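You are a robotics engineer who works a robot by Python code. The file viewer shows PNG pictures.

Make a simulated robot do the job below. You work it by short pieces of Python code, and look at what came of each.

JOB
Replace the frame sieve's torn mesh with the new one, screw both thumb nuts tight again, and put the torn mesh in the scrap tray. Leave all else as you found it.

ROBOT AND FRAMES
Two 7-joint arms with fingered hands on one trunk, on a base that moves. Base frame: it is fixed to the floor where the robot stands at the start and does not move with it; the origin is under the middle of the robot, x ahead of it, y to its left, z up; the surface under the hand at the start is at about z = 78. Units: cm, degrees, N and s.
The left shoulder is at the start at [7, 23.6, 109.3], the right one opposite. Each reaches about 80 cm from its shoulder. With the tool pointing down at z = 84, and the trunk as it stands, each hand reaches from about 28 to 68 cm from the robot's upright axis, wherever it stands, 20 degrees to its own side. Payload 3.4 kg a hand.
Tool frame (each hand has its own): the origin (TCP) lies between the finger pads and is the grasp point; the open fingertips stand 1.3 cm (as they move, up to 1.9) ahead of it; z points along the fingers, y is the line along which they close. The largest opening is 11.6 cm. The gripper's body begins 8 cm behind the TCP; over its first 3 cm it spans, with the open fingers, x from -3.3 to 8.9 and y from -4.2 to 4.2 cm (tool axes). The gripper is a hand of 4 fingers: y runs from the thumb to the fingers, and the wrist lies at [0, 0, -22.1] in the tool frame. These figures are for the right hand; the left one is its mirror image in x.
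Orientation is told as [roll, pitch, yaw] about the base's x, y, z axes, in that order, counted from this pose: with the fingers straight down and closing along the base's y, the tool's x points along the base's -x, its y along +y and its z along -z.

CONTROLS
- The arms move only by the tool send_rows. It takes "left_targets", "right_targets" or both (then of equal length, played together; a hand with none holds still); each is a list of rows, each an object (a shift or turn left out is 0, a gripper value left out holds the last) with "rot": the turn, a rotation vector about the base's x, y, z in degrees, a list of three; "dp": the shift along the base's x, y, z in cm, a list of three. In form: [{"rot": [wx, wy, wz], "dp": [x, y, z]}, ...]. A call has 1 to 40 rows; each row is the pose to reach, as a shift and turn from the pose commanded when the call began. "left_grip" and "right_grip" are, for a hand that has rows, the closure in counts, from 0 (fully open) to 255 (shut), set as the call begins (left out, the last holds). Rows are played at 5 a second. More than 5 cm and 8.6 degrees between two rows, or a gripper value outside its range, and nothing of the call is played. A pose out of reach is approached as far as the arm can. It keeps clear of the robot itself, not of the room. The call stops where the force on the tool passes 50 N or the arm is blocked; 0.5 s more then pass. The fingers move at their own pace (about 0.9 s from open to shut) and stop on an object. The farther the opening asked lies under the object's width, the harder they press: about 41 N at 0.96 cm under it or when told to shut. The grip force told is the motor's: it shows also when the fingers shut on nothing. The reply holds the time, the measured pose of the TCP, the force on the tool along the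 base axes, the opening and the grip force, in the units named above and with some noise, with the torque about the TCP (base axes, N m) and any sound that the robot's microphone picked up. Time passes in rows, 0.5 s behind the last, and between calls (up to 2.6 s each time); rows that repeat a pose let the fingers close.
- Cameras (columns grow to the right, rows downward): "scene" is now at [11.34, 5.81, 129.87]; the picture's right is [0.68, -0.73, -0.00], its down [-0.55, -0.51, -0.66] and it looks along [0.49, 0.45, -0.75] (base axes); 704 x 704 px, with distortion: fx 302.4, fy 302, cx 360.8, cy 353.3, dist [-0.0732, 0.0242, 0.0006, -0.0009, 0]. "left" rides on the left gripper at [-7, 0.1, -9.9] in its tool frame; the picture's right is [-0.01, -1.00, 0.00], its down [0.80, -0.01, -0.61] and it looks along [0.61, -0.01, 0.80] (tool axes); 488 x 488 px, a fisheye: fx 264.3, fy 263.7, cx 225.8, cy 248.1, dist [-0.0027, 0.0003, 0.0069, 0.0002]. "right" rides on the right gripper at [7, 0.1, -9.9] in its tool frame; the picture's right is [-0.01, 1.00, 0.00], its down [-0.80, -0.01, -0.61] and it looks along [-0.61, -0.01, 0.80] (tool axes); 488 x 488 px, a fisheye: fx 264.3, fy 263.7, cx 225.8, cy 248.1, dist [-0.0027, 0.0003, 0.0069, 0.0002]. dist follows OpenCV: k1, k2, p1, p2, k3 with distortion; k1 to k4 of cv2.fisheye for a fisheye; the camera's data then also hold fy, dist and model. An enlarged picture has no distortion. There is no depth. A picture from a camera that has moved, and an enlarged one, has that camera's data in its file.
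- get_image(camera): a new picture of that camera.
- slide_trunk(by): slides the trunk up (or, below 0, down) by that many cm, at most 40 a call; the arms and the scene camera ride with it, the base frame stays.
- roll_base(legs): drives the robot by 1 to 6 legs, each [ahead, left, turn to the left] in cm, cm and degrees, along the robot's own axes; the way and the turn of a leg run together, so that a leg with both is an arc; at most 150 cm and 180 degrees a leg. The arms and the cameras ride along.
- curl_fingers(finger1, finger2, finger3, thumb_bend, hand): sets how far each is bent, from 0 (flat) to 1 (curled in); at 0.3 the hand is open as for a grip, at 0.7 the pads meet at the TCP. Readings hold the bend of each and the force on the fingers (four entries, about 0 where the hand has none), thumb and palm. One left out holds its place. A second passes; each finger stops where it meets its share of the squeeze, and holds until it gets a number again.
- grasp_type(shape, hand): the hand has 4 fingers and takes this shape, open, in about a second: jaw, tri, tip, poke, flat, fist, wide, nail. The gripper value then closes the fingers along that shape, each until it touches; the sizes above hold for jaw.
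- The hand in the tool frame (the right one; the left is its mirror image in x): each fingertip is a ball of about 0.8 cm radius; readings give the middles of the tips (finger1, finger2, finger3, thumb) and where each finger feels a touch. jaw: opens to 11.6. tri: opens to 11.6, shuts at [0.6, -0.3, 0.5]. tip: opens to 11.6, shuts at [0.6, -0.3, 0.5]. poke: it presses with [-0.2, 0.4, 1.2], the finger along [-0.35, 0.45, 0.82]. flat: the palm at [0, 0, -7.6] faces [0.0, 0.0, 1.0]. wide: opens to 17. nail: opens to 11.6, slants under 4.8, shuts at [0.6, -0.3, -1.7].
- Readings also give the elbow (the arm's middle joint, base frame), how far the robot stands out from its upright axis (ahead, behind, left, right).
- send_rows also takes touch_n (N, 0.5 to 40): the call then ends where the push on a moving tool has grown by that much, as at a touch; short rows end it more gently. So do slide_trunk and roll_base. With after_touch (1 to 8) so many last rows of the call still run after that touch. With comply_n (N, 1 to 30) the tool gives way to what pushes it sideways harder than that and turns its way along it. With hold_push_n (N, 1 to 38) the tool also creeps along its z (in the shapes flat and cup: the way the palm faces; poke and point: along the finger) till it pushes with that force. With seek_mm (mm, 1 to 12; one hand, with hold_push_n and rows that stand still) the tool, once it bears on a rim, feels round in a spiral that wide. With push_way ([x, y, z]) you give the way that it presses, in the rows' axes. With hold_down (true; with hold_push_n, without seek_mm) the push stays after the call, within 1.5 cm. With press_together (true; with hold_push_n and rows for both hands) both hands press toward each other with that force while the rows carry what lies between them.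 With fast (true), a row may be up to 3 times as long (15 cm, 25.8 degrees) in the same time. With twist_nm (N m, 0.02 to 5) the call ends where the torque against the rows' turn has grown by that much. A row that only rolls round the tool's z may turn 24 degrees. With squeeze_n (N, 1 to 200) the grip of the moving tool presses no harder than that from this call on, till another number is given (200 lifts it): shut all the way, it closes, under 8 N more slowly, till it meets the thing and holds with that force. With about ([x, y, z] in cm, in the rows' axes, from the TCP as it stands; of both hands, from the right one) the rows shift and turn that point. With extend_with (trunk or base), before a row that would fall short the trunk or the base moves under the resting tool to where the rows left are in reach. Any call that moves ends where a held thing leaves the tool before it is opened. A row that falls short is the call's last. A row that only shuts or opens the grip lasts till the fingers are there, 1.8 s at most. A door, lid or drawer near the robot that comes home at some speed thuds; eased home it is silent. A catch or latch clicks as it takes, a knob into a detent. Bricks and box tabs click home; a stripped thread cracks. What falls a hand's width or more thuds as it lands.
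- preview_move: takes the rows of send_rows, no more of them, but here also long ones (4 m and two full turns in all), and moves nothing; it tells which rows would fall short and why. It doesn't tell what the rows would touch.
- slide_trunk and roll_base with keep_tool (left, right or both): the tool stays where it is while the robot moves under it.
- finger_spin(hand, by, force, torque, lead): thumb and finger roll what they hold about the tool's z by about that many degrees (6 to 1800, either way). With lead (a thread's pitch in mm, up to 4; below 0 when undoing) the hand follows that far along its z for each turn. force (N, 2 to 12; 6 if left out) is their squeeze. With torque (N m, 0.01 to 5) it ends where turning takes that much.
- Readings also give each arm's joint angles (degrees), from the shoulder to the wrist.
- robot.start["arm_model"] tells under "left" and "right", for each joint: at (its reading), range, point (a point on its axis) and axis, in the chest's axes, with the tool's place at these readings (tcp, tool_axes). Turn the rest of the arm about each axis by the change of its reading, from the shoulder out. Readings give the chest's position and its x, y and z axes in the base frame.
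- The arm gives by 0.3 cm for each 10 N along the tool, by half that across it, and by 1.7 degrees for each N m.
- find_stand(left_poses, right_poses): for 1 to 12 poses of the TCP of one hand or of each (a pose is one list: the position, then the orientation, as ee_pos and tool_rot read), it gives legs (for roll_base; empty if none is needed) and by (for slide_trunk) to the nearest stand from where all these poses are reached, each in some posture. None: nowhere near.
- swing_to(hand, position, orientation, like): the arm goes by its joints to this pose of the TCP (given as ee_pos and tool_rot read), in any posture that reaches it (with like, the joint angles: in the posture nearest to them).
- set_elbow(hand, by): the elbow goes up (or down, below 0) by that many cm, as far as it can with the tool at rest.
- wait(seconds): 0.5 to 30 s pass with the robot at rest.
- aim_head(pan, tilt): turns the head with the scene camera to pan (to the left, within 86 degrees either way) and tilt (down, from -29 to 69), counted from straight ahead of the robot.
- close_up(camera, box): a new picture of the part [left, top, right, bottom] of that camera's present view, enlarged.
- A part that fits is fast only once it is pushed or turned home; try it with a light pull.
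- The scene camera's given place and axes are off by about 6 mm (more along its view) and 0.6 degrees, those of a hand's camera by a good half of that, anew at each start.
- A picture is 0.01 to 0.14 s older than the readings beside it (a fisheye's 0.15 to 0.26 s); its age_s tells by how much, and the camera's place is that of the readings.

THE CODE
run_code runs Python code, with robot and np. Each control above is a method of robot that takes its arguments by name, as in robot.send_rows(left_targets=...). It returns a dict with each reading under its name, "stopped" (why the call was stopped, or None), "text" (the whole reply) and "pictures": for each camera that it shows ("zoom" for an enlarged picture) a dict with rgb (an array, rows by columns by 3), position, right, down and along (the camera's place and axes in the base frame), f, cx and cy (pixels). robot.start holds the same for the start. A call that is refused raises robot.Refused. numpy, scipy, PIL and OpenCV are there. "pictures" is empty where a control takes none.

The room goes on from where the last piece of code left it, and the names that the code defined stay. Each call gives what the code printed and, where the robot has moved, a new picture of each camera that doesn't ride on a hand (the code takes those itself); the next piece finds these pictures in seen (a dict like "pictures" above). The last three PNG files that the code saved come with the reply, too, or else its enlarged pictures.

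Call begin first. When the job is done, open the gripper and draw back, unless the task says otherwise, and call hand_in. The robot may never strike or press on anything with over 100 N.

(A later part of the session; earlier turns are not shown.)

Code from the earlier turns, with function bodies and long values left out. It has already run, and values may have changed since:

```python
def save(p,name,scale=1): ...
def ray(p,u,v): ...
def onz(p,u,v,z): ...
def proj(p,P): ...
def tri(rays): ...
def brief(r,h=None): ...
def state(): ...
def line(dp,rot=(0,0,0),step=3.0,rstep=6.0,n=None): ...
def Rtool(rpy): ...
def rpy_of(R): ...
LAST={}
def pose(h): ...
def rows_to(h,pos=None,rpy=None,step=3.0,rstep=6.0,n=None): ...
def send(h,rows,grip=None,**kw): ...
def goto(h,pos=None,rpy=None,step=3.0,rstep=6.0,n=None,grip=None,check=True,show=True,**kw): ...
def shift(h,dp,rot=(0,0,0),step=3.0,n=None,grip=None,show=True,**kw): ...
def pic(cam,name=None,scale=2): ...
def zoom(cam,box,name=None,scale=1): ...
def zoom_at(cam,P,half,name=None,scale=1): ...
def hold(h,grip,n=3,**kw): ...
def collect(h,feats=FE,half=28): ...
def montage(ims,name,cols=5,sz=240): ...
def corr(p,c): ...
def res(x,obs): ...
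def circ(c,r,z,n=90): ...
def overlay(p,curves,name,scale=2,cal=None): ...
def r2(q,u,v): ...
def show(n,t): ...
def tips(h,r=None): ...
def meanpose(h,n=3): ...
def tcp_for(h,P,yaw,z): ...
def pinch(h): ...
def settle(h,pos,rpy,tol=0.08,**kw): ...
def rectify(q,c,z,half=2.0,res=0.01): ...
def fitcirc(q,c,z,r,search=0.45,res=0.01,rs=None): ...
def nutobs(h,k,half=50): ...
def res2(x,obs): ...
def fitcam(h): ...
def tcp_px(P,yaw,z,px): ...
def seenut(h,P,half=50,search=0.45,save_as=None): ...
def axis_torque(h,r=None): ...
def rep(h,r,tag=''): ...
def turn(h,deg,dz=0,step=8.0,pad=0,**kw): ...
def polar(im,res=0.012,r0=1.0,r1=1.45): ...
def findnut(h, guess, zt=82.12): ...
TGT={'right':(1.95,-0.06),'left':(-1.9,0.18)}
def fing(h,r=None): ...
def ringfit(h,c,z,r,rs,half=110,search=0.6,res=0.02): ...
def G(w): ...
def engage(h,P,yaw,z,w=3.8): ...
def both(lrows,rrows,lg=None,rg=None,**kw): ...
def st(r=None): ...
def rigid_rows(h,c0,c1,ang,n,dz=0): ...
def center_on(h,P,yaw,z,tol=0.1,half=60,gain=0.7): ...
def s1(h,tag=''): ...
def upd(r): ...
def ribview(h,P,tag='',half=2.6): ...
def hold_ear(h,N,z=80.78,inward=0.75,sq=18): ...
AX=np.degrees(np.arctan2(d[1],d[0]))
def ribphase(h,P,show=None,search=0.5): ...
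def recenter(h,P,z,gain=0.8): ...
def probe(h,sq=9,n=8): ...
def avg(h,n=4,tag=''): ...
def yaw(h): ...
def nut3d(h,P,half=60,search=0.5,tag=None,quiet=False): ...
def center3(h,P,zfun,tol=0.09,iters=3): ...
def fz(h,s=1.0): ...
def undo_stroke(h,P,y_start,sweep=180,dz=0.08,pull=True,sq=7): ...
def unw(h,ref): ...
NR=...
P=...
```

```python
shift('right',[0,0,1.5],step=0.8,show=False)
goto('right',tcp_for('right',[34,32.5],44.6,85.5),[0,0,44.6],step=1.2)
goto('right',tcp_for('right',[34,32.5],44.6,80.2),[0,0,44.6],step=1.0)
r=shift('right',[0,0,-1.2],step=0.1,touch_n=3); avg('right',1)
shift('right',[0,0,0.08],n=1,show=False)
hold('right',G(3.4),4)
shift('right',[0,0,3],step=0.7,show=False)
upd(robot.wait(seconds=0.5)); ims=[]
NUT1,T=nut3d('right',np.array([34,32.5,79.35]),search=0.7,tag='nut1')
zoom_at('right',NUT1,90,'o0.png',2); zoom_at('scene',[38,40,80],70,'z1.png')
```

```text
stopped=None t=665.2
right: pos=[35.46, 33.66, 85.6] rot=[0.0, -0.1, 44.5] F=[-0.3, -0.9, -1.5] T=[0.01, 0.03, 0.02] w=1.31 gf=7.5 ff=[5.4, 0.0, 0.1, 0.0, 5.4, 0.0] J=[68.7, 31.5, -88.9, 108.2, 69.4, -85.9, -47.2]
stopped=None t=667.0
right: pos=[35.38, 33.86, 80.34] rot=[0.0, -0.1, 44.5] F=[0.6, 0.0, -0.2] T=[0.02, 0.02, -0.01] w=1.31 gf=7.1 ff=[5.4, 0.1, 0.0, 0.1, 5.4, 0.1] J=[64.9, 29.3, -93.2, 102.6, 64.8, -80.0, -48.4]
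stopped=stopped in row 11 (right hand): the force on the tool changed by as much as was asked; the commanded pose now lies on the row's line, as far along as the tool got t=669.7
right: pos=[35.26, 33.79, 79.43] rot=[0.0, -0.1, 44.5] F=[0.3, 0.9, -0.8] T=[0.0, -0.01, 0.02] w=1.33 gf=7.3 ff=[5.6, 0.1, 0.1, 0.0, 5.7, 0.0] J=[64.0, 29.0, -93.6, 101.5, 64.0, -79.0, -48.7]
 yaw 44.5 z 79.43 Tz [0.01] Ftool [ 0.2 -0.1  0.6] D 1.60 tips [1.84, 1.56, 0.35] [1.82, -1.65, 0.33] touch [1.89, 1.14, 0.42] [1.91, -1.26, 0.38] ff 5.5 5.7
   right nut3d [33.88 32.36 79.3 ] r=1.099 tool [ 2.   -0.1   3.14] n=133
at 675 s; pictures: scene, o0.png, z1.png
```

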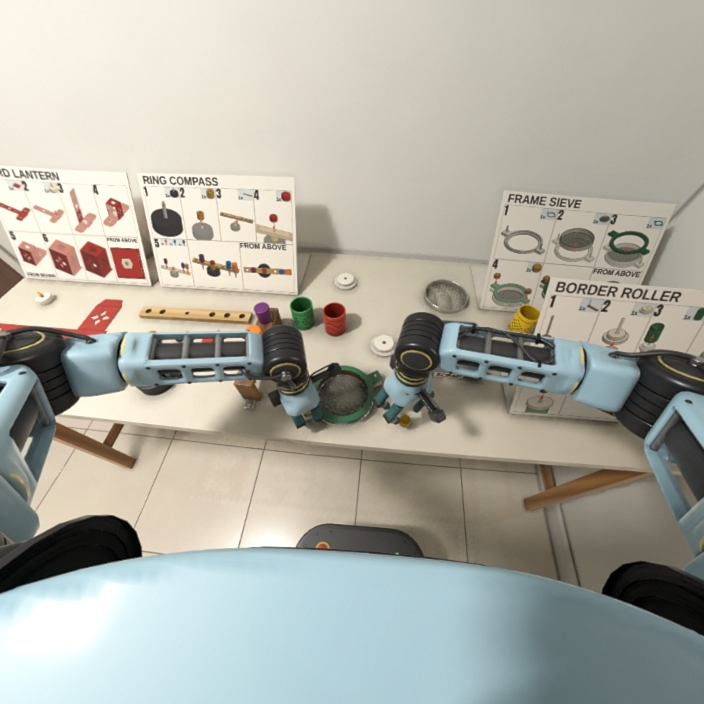

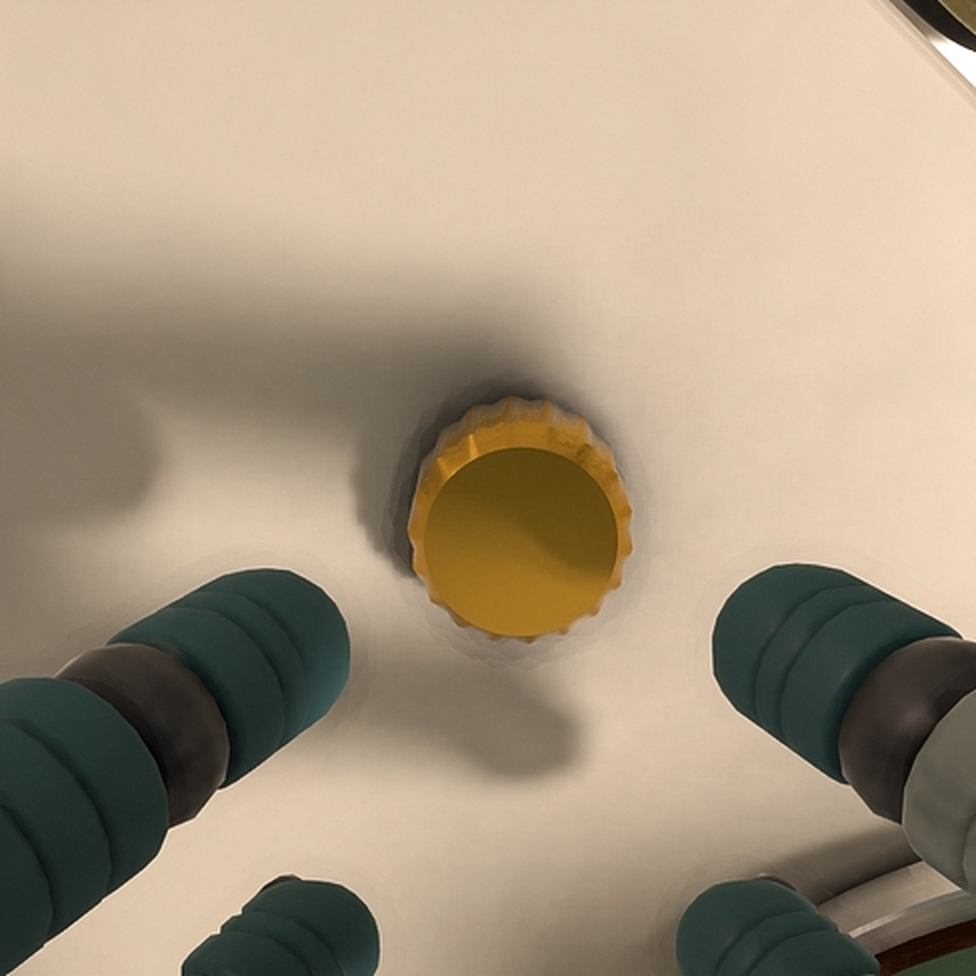

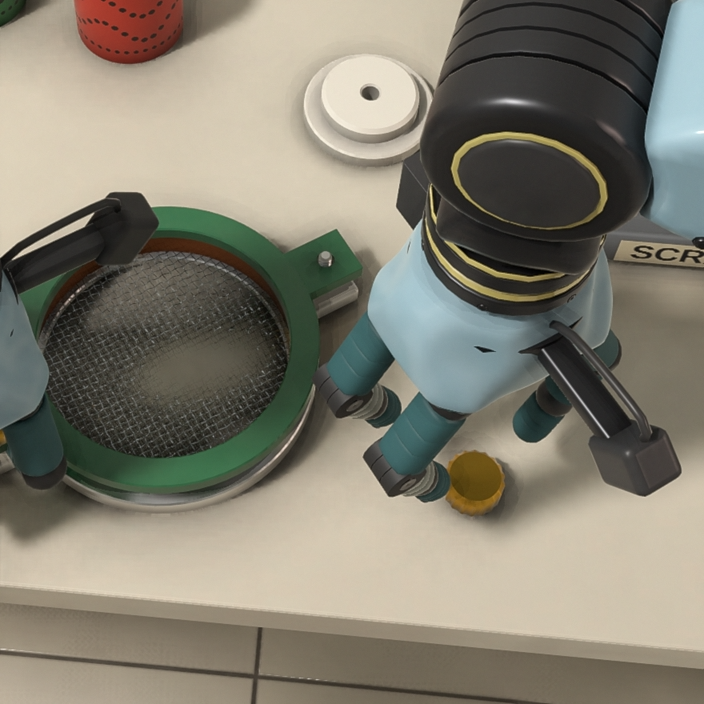

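```python
shift('right',[0,0,4],step=1.5,show=False)
SR=np.array([41.6,40.75,81.35])
goto('right',tcp_for('right',SR+[1.5,-1.5,0],-47,87),[0,0,-47],step=2,rstep=8,grip=G(3.8))
goto('right',tcp_for('right',SR,-47,84),[0,0,-47],step=1.5)
upd(robot.wait(seconds=0.5))
zA=zoom_at('right',SR,50,'o0.png',2); qA=corr(zA,'right')
im=rectify(qA,SR,80.78,2.5,0.006); save(im,'o1.png')
```

```text
stopped=None t=678.9
right: pos=[44.53, 37.89, 86.71] rot=[0.0, 0.0, -46.8] F=[0.2, 0.3, -0.1] T=[-0.04, -0.01, 0.03] w=3.97 gf=0.1 ff=[0.0, 0.0, 0.0, 0.0, 0.0, 0.0] J=[67.3, 17.5, -78.5, 80.8, 67.8, -90.5, 28.0]
stopped=None t=679.9
right: pos=[42.83, 39.26, 84.1] rot=[0.1, 0.0, -46.7] F=[-0.2, 0.3, -0.3] T=[0.04, -0.02, 0.0] w=3.97 gf=0.0 ff=[0.0, 0.0, 0.0, 0.1, 0.0, 0.1] J=[64.6, 15.2, -80.3, 80.0, 65.2, -88.1, 29.9]
at 680 s; pictures: scene, o0.png, o1.png
```

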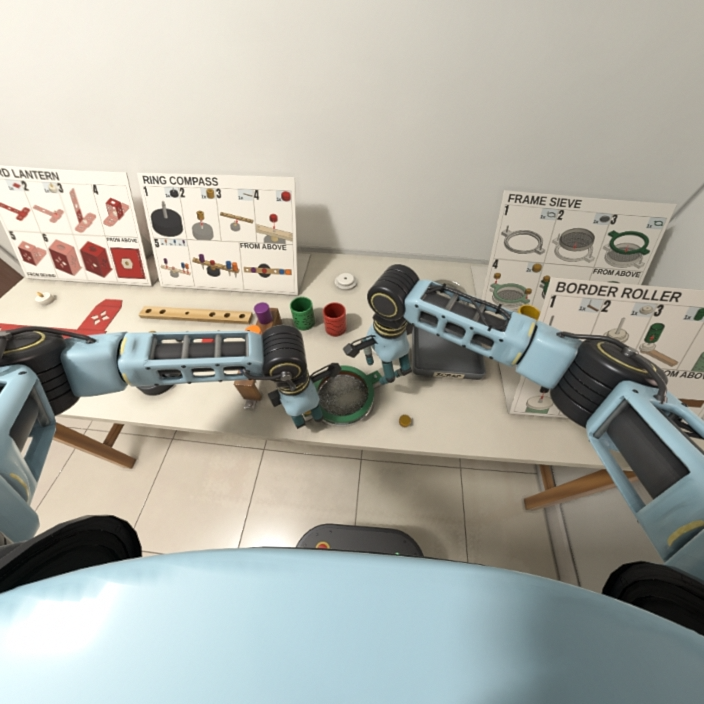

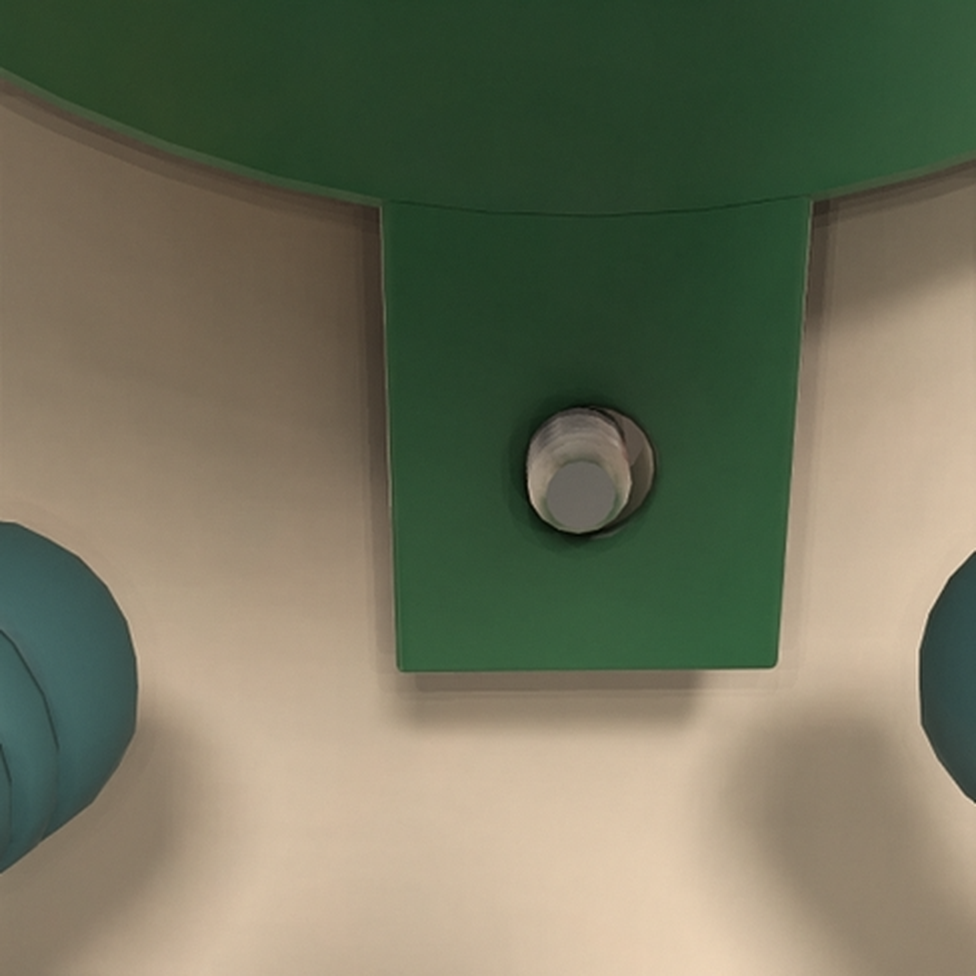

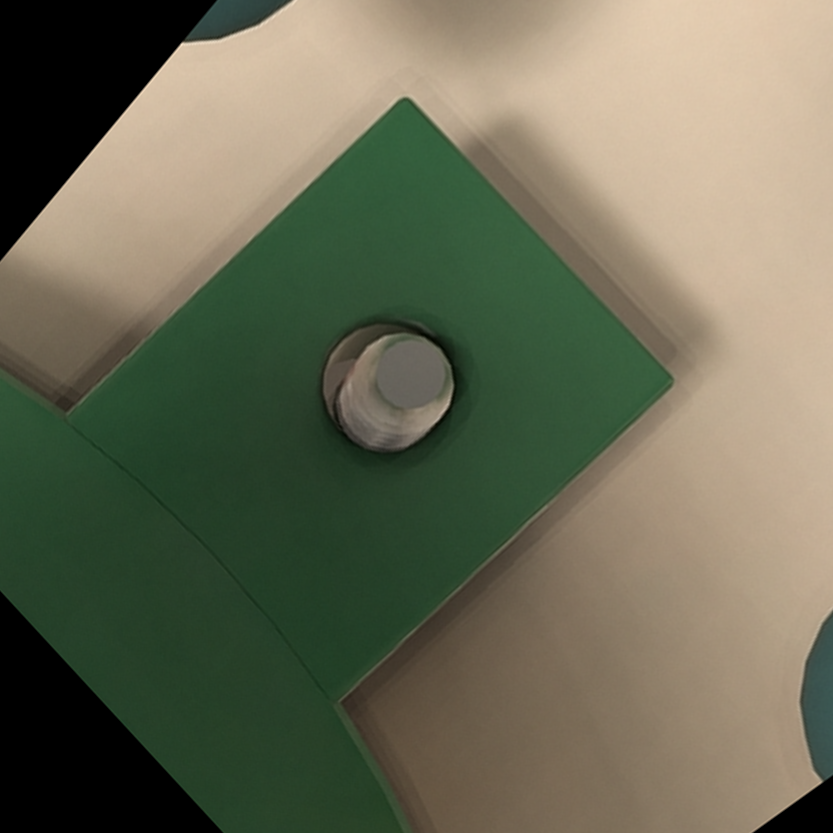

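```python
HR=np.array([41.78,40.92,80.78]); AX=133.0; U=np.array([np.cos(np.radians(AX)),np.sin(np.radians(AX)),0])
p,R=pose('right'); T=R.T@(HR-p); print(T)
dp=R@np.array([T[0]-(TGT['right'][0]-0.55),T[1]-TGT['right'][1],0]); dp[2]=0
shift('right',dp,n=2,show=False)
r=shift('right',[0,0,80.8-pose('right')[0][2]],step=0.3,touch_n=5,show=False); s1('right','down')
# let go with the left first, slowly
hold('left',G(2.4),3); hold('left',G(3.8),4); s1('left','open')
r=shift('left',[0,0,3.6],step=0.5,touch_n=5,show=False); s1('left','up')
r=hold('right',255,8,squeeze_n=11); avg('right',1,'ear')
ims=[]; NL,T=nut3d('left',np.array([30.56,52.97,82.12]),tag='L')
zoom_at('right',HR,70,'o0.png',2); zoom_at('scene',[36,46,83],80,'z1.png')
```

```text
[1.9277925  0.35445339 3.27062362]
down t 684.0 pinch [41.33 41.27 80.26] yaw -46.7 F [-0.3, -0.4, -0.5] Tz -0.049 ff [0.1, 0.0] tips [[1.96, 2.71, 0.45], [1.91, -2.7, 0.37]] touch [] 
open t 687.3 pinch [31.14 52.08 79.37] yaw -46.3 F [0.01, 0.03, 0.14] Tz -0.001 ff [0.0, 0.0] tips [[-1.94, 2.7, 0.53], [-1.82, -2.73, 0.5]] touch [] 
up t 689.4 pinch [31.11 52.08 82.84] yaw -46.3 F [-0.2, -0.4, 0.5] Tz -0.012 ff [0.0, 0.1] tips [[-1.94, 2.7, 0.53], [-1.82, -2.73, 0.5]] touch [] 
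ear yaw -46.6 z 80.7 Tz [0.01] Ftool [-0.2 -0.6  0.4] D 1.58 tips [1.9, 1.72, 0.47] [1.92, -1.45, 0.36] touch [1.82, 1.3, 0.46] [1.98, -1.14, 0.41] ff 10.2 10.5
   left nut3d [30.54 53.04 82.11] r=1.102 tool [-0.82  0.25  1.17] n=135
at 692 s; pictures: scene, o0.png, z1.png
```

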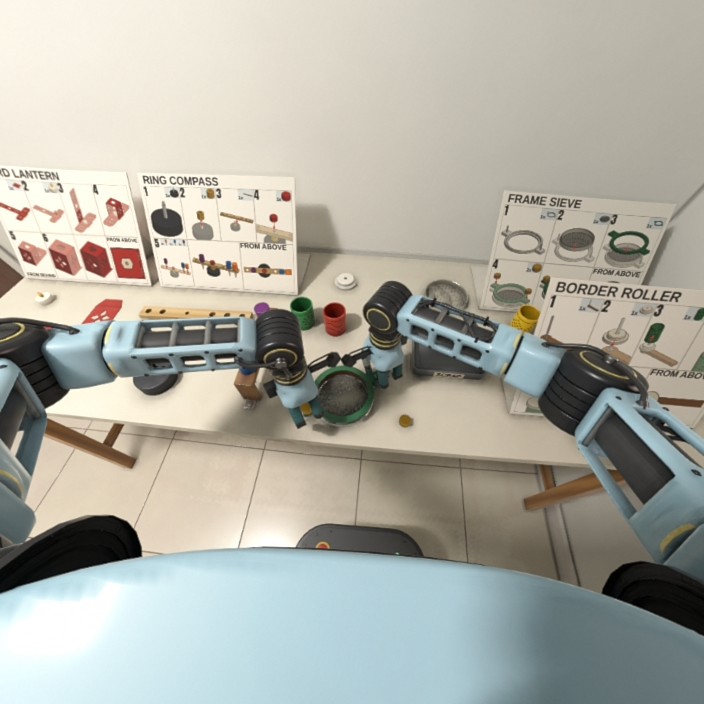

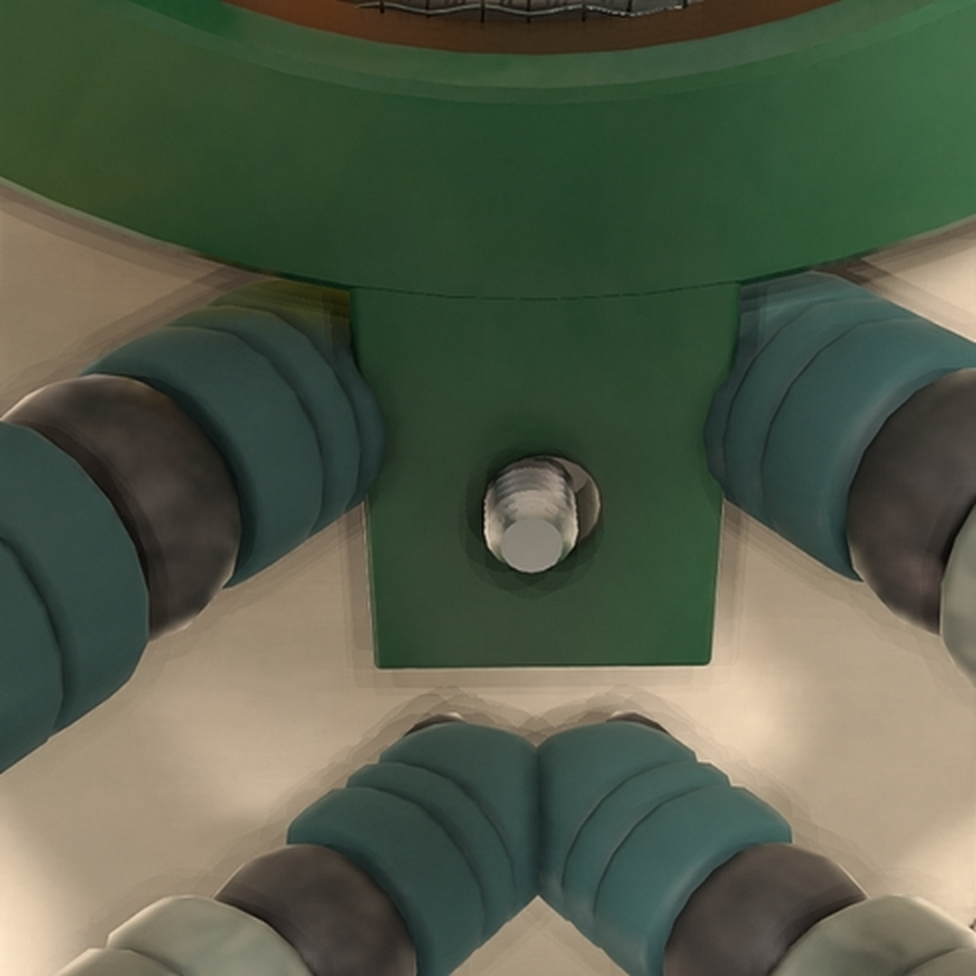

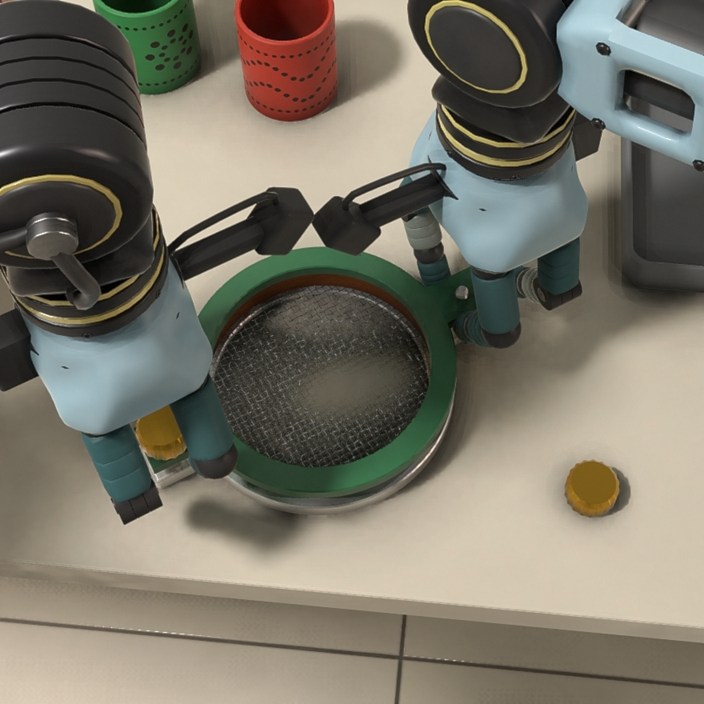

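```python
goto('left',tcp_for('left',NL,-46.5,83.4),[0,0,-46.5],step=0.6)
res_=[]
for y in [-46.5,-128,-46.5,52,-46.5]:
    if abs(y-yaw('left'))>1:
        r=turn('left',y-yaw('left'),step=8.5,touch_n=8)
        if r['stopped']: print(r['stopped']); break
    upd(robot.wait(seconds=0.5)); C,T=nut3d('left',NL); p,R=pose('left'); res_.append((p,R,T)); print(LAST['left_joint angles'])
# solve p+R(T-b)=N
A=[];B=[]
for p,R,T in res_:
    A.append(np.hstack([np.eye(2),R[:2,:2]])); B.append((p+R@T)[:2])
x=np.linalg.lstsq(np.vstack(A),np.concatenate(B),rcond=None)[0]; print('nut',x[:2],'bias',x[2:])
s1('right')
```

```text
stopped=None t=693.1
left: pos=[29.1, 54.42, 83.4] rot=[-0.2, -0.1, -46.3] F=[1.1, -0.8, -0.3] T=[0.0, 0.0, -0.03] w=3.79 gf=0.0 ff=[0.0, 0.1, 0.0, 0.0, 0.0, 0.0] J=[68.6, 49.3, -94.0, 118.8, -112.3, 79.2, -74.3]
   left nut3d [30.39 52.98 82.11] r=1.103 tool [-1.95 -0.05  1.3 ] n=135
[68.6, 49.3, -94.0, 118.8, -112.3, 79.3, -74.3]
   left nut3d [30.39 52.91 82.1 ] r=1.102 tool [-2.09 -0.08  1.44] n=128
[74.8, 45.9, -99.1, 113.1, -108.0, 76.2, -158.0]
   left nut3d [30.43 52.93 82.08] r=1.100 tool [-1.97 -0.21  1.45] n=135
[68.4, 49.4, -93.4, 118.9, -112.2, 79.8, -74.8]
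   left nut3d [30.46 53.01 82.  ] r=1.091 tool [-1.81 -0.03  1.44] n=135
[58.7, 43.9, -83.4, 117.7, -116.8, 86.6, 25.0]
   left nut3d [30.48 53.01 82.1 ] r=1.102 tool [-2.07 -0.16  1.37] n=135
[68.0, 49.1, -93.4, 118.6, -112.5, 79.8, -74.6]
nut [30.41048462 52.97920601] bias [-0.0366697  0.0094064]
 t 706.6 pinch [41.31 41.27 80.25] yaw -46.6 F [-0.17, -0.15, -0.15] Tz -0.034 ff [10.7, 10.8] tips [[1.9, 1.72, 0.47], [1.86, -1.48, 0.35]] touch [[1.93, 1.27, 0.51], [1.86, -1.09, 0.31]]
at 707 s; pictures: scene, 1227_zoom.png, 1231_zoom.png, 1235_zoom.png
```

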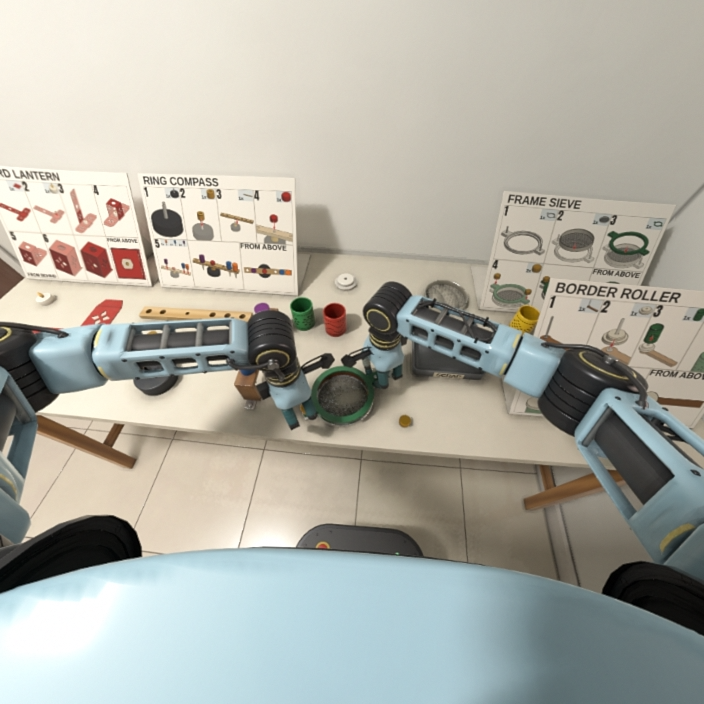

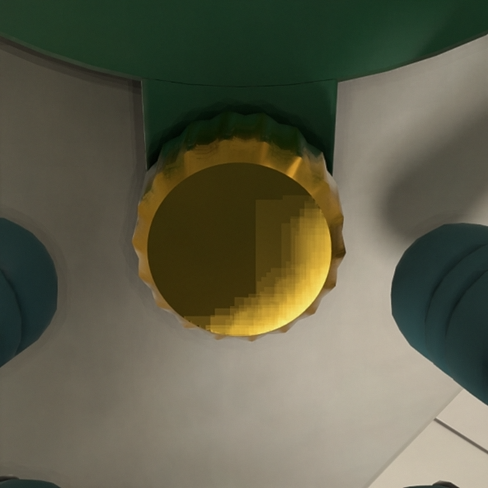

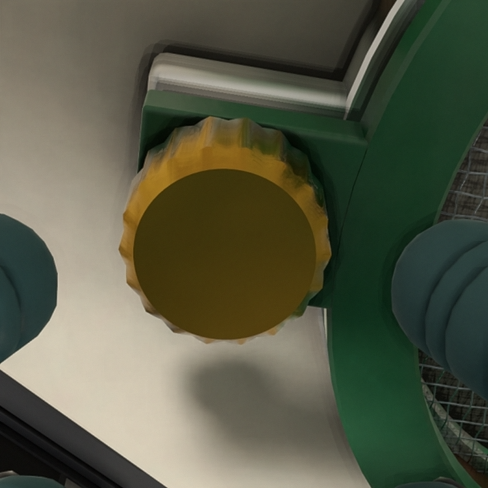

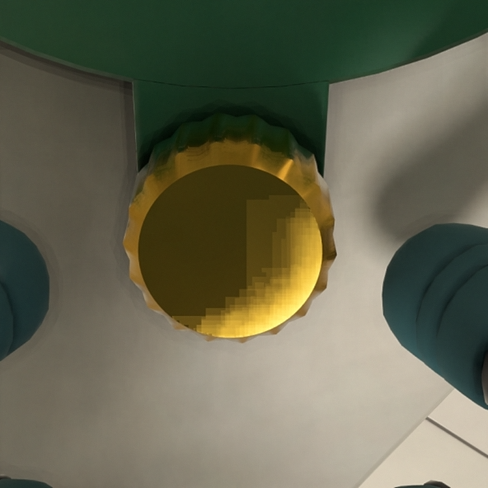

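```python
TGT['left']=(-1.93,0.08)
NL=np.array([30.41,52.98,82.12])
turn('left',-58-yaw('left'))
NL=center3('left',NL,lambda z:81.85,iters=4); NL[2]=82.12
ims=[]; ribphase('left',NL,'open')
hold('left',255,8,squeeze_n=24); avg('left',2,'grip'); ribphase('left',NL,'0')
def Dof(h): t=LAST[h+'_fingertips']; return (t[0][1]-t[3][1])/2
for i in range(7):
    if abs(LAST['left_mean force'][2])>6 or Dof('left')<1.5: print('abort'); break
    turn('left',3); avg('left',2,'turn'); ribphase('left',NL,str(3*i+3)); print('      rightF',LAST['right_mean force'])
hold('left',G(3.6),3)
ribphase('left',NL,'after'); montage(ims,'m.png',cols=4,sz=300); s1('right')
```

```text
centred [30.48 52.93 82.  ] tool [-1.88  0.11 -0.11] iters 2
   nut [30.5  52.88 82.12] r=1.1 tool [-1.94  0.1  -0.23] rib 1.1 q=0.0186
grip yaw -57.7 z 81.91 Tz [0.03 0.05] Ftool [ 2.4 -0.2  0.2] D 1.50 tips [-1.88, 1.7, 0.41] [-1.8, -1.31, 0.28] touch [-1.9, 1.29, 0.38] [-1.89, -1.0, 0.24] ff 20.4 20.6
   nut [30.8  52.43 82.12] r=1.1 tool [-2.57  0.16 -0.22] rib 2.3 q=0.0353
turn yaw -54.7 z 81.83 Tz [ 0.03 -0.04] Ftool [ 2.2 -0.7 -0.2] D 1.45 tips [-1.96, 1.61, 0.4] [-1.87, -1.29, 0.28] touch [-1.88, 1.26, 0.35] [-1.99, -1.03, 0.24] ff 20.3 21.2
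   nut [30.74 52.49 82.12] r=1.1 tool [-2.56  0.22 -0.29] rib 4.0 q=0.0390
      rightF [1.59, -1.62, -0.68]
abort
   nut [30.92 52.43 82.12] r=1.08 tool [-2.82  0.29 -0.22] rib 8.3 q=0.0088
 t 718.0 pinch [41.33 41.24 80.28] yaw -46.6 F [1.79, -2.06, 0.94] Tz -0.032 ff [9.2, 9.3] tips [[1.96, 1.37, 0.44], [1.69, -1.42, 0.46]] touch [[1.92, 1.19, 0.46], [1.78, -1.17, 0.42]]
at 718 s; pictures: scene, m.png
```

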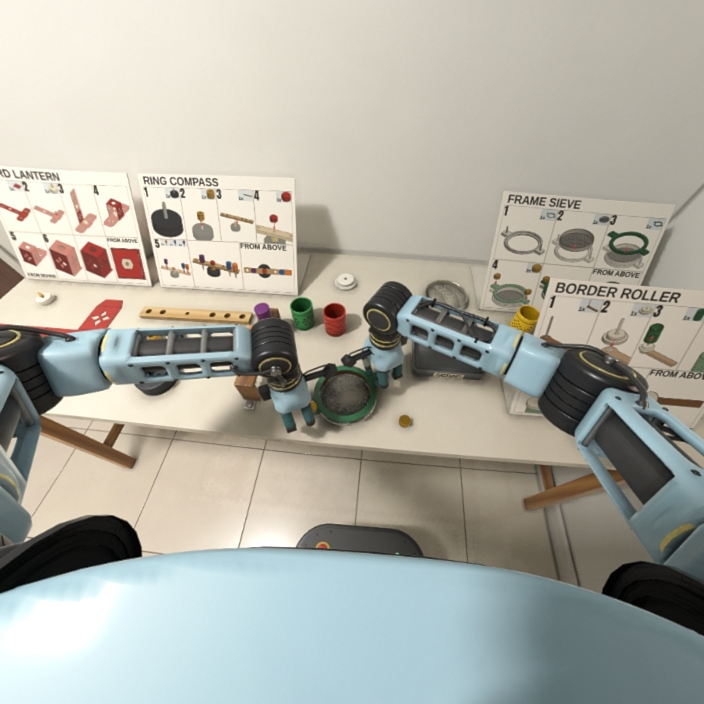

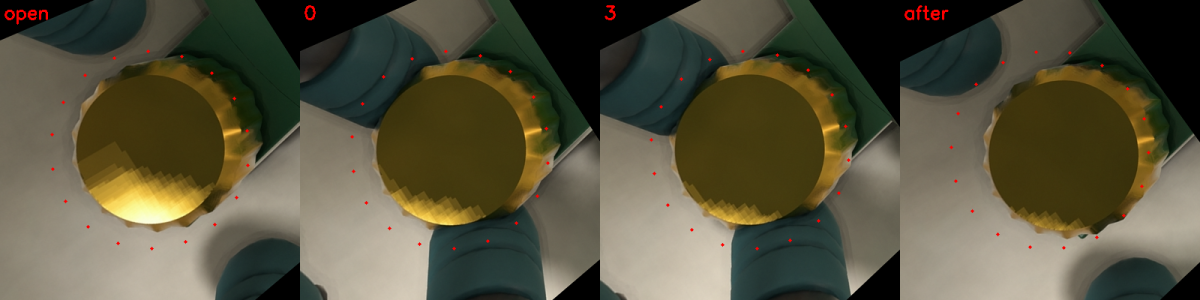

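```python
NL=np.array([30.95,52.35,82.12])
turn('left',-62-yaw('left'))
NL=center3('left',NL,lambda z:81.87,iters=4); NL[2]=82.12
ims=[]; ribphase('left',NL,'open')
hold('left',255,8,squeeze_n=11); avg('left',2,'grip'); ribphase('left',NL,'0')
for i in range(7):
    if abs(LAST['left_mean force'][2])>6: print('abort'); break
    turn('left',4); avg('left',2,'turn'); C,ph=ribphase('left',NL,str(4*i+4)); print('      rightF',LAST['right_mean force'])
    if abs((pose('left')[1].T@(C-pose('left')[0]))[0]-TGT['left'][0])>0.5: print('off centre'); break
montage(ims,'m.png',cols=4,sz=300); s1('right')
hold('left',G(3.6),3)
```

```text
centred [30.83 52.28 82.15] tool [-2.03 -0.   -0.12] iters 3
   nut [30.9  52.07 82.12] r=1.08 tool [-2.25  0.03 -0.38] rib 19.3 q=0.0227
grip yaw -61.9 z 81.63 Tz [ 0.01 -0.03] Ftool [1.6 0.1 0.1] D 1.79 tips [-1.89, 1.77, 0.41] [-1.83, -1.81, 0.4] touch [-1.97, 1.36, 0.46] [-2.07, -1.36, 0.4] ff 9.4 9.5
   nut [30.88 52.11 82.12] r=1.08 tool [-2.21  0.08 -0.49] rib 19.8 q=0.0241
turn yaw -58.0 z 81.8 Tz [ 0.01 -0.04] Ftool [ 2.4 -0.2  0.2] D 1.79 tips [-1.89, 1.77, 0.41] [-1.8, -1.81, 0.49] touch [-1.99, 1.15, 0.41] [-1.99, -1.29, 0.34] ff 9.4 10.1
   nut [30.87 52.17 82.12] r=1.08 tool [-2.2   0.01 -0.33] rib 2.2 q=0.0238
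      rightF [1.59, -1.17, 0.56]
turn yaw -54.0 z 81.77 Tz [ 0.01 -0.03] Ftool [ 2.5 -0.9 -0. ] D 1.83 tips [-1.89, 1.77, 0.41] [-1.8, -1.9, 0.38] touch [-2.03, 1.22, 0.35] [-2.03, -1.2, 0.42] ff 9.1 10.4
   nut [30.8  52.19 82.12] r=1.1 tool [-2.12 -0.11 -0.36] rib 5.7 q=0.0240
      rightF [1.78, -1.59, 0.34]
turn yaw -50.2 z 81.86 Tz [-0.02 -0.01] Ftool [ 2.3 -0.5 -0.2] D 1.78 tips [-1.89, 1.77, 0.41] [-1.81, -1.79, 0.42] touch [-1.95, 1.18, 0.41] [-2.0, -1.23, 0.29] ff 9.1 10.1
   nut [30.88 52.25 82.12] r=1.1 tool [-2.14  0.06 -0.26] rib 9.5 q=0.0221
      rightF [1.42, -1.67, 0.71]
turn yaw -46.0 z 81.79 Tz [ 0.02 -0.04] Ftool [ 2.5 -0.   0.4] D 1.78 tips [-1.89, 1.77, 0.41] [-1.81, -1.79, 0.42] touch [-1.99, 1.17, 0.34] [-2.01, -1.29, 0.44] ff 9.5 10.0
   nut [30.93 52.23 82.12] r=1.1 tool [-2.09 -0.03 -0.34] rib 13.5 q=0.0236
      rightF [1.89, -1.81, 0.93]
turn yaw -42.1 z 81.74 Tz [-0.03 -0.05] Ftool [ 3.6  0.2 -0.1] D 1.78 tips [-1.89, 1.77, 0.41] [-1.81, -1.79, 0.42] touch [-2.05, 1.18, 0.43] [-1.95, -1.34, 0.42] ff 9.6 10.1
   nut [30.72 52.19 82.12] r=1.1 tool [-1.86 -0.13 -0.39] rib 17.4 q=0.0235
      rightF [2.23, -1.67, 0.89]
turn yaw -38.0 z 81.78 Tz [-0.02 -0.  ] Ftool [ 2.6  0.4 -0.4] D 1.78 tips [-1.89, 1.77, 0.41] [-1.81, -1.79, 0.42] touch [-2.03, 1.21, 0.47] [-2.01, -1.35, 0.36] ff 9.7 9.6
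   nut [30.94 52.19 82.12] r=1.08 tool [-2.11  0.   -0.35] rib 1.5 q=0.0258
      rightF [1.81, -1.76, 0.73]
turn yaw -33.9 z 81.83 Tz [-0.05 -0.04] Ftool [ 3.7  0.7 -0. ] D 1.78 tips [-1.89, 1.77, 0.41] [-1.81, -1.79, 0.42] touch [-2.0, 1.32, 0.36] [-1.95, -1.28, 0.46] ff 10.1 9.9
   nut [30.84 52.26 82.12] r=1.1 tool [-2.06  0.09 -0.3 ] rib 5.3 q=0.0264
      rightF [2.13, -2.09, 0.29]
 t 739.8 pinch [41.35 41.24 80.29] yaw -46.6 F [2.13, -2.09, 0.29] Tz -0.008 ff [9.5, 9.4] tips [[1.96, 1.37, 0.44], [1.69, -1.42, 0.46]] touch [[1.94, 1.26, 0.38], [1.8, -1.18, 0.3]]
at 742 s; pictures: scene, m.png
```

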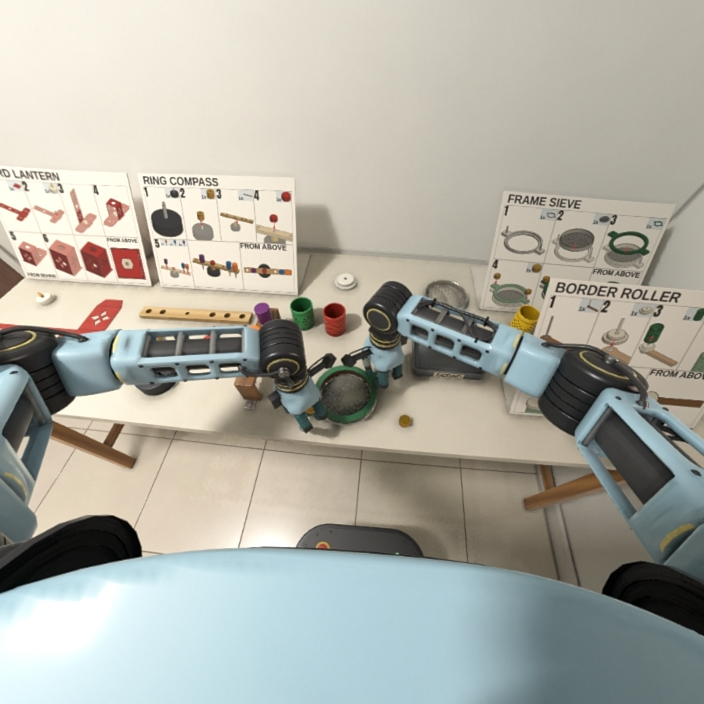

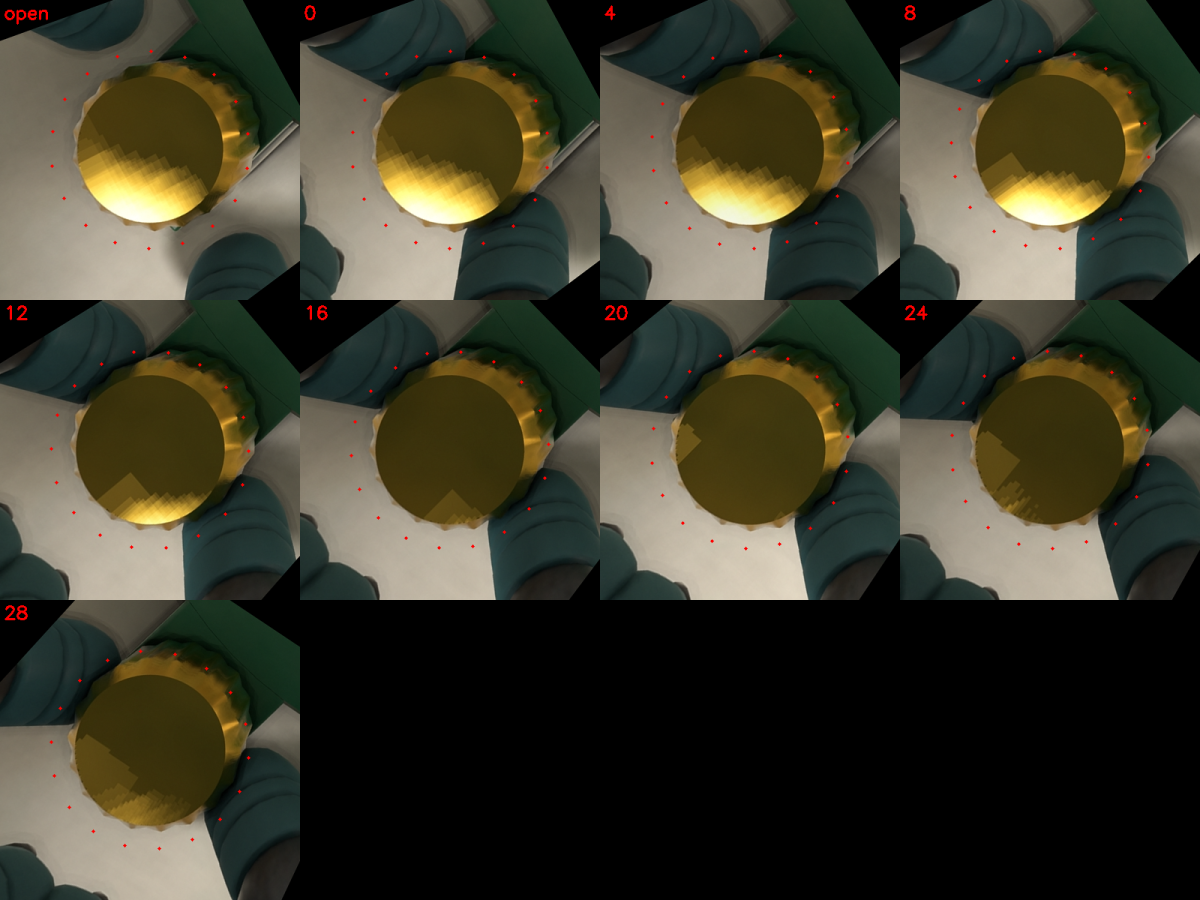

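```python
hold('right',G(3.4),4); s1('right','open')
shift('right',-0.25*U,n=1,show=False)
hold('right',255,8,squeeze_n=8); avg('right',1,'ear')
shift('left',[0,0,0.6],step=0.3,show=False)
upd(robot.wait(seconds=0.5)); NL,T=nut3d('left',NL,search=0.7)
for k in range(4):
    NL,s=undo_stroke('left',NL,-128,dz=0.06,pull=False)
    print(k,s,LAST['clock']); s1('right')
    if s!='on': break
zoom_at('scene',[36,46,83],80,'z1.png')
```

```text
open t 743.6 pinch [41.32 41.25 80.27] yaw -46.6 F [0.44, -0.17, 0.31] Tz 0.004 ff [0.3, 0.3] tips [[1.92, 1.97, 0.35], [1.82, -2.2, 0.48]] touch [[2.38, 1.78, 0.23], [2.47, -2.0, 0.32]] 
ear yaw -46.6 z 80.73 Tz [0.01] Ftool [-0.   0.1 -0. ] D 1.82 tips [1.94, 1.92, 0.46] [1.86, -1.73, 0.47] touch [1.86, 1.3, 0.51] [1.91, -1.14, 0.54] ff 3.3 3.6
   left nut3d [30.78 52.36 82.04] r=1.094 tool [-1.82  0.01  0.37] n=132
   centred [30.76 52.25 81.95] tool [-1.92  0.03  0.27] iters 2
STOP stopped in row 12 (left hand): the force on the tool changed by as much as was asked; the commanded pose now lies on the row's line, as far along as the tool got
stop yaw -54.6 z 82.36 Tz [-0.02] Ftool [ 1.7 -0.2  0. ] D 1.48 tips [-1.9, 1.41, 0.37] [-1.88, -1.55, 0.43] touch [-1.88, 0.98, 0.44] [-1.96, -1.33, 0.41] ff 1.8 1.9
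0 stop 759.9
 t 759.9 pinch [41.66 41.16 80.24] yaw -46.6 F [0.81, -0.59, 0.1] Tz 0.033 ff [2.4, 2.8] tips [[1.96, 1.68, 0.4], [1.93, -1.34, 0.43]] touch [[1.85, 1.29, 0.34], [2.02, -1.11, 0.42]]
at 760 s; pictures: scene, z1.png
```

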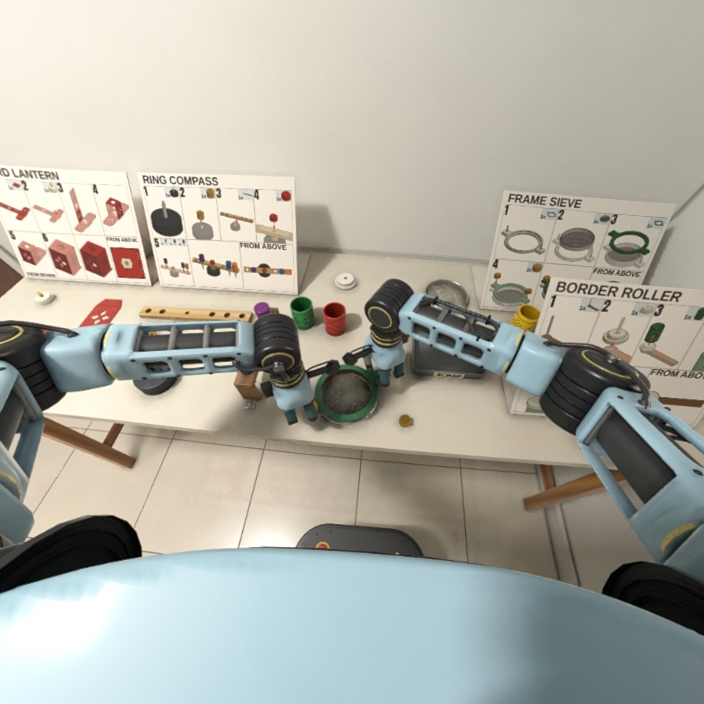

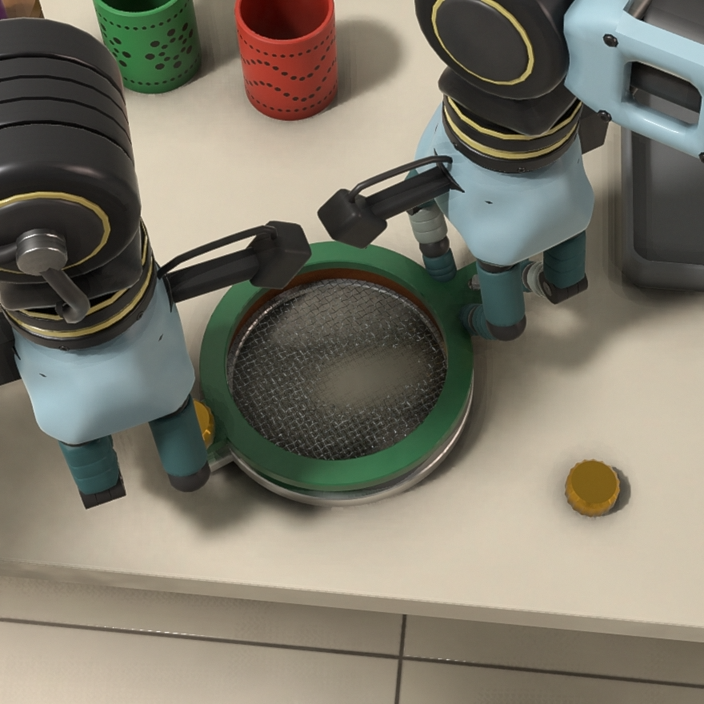

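```python
zoom_at('left',NL,80,'o1.png',2); zoom_at('right',HR,70,'o0.png',2)
hold('left',G(3.6),3); upd(robot.wait(seconds=0.5))
ims=[]; NL,T=nut3d('left',np.array([30.9,52.2,82.12]),search=0.8,tag='L'); print(LAST['left_joint angles'])
montage(ims,'m.png',cols=1,sz=300)
```

```text
left nut3d [30.83 51.87 81.99] r=1.089 tool [-2.44 -0.15  0.35] n=135
[68.1, 47.5, -94.9, 116.8, -113.0, 78.4, -82.4]
at 762 s; pictures: scene, o1.png, o0.png, m.png
```

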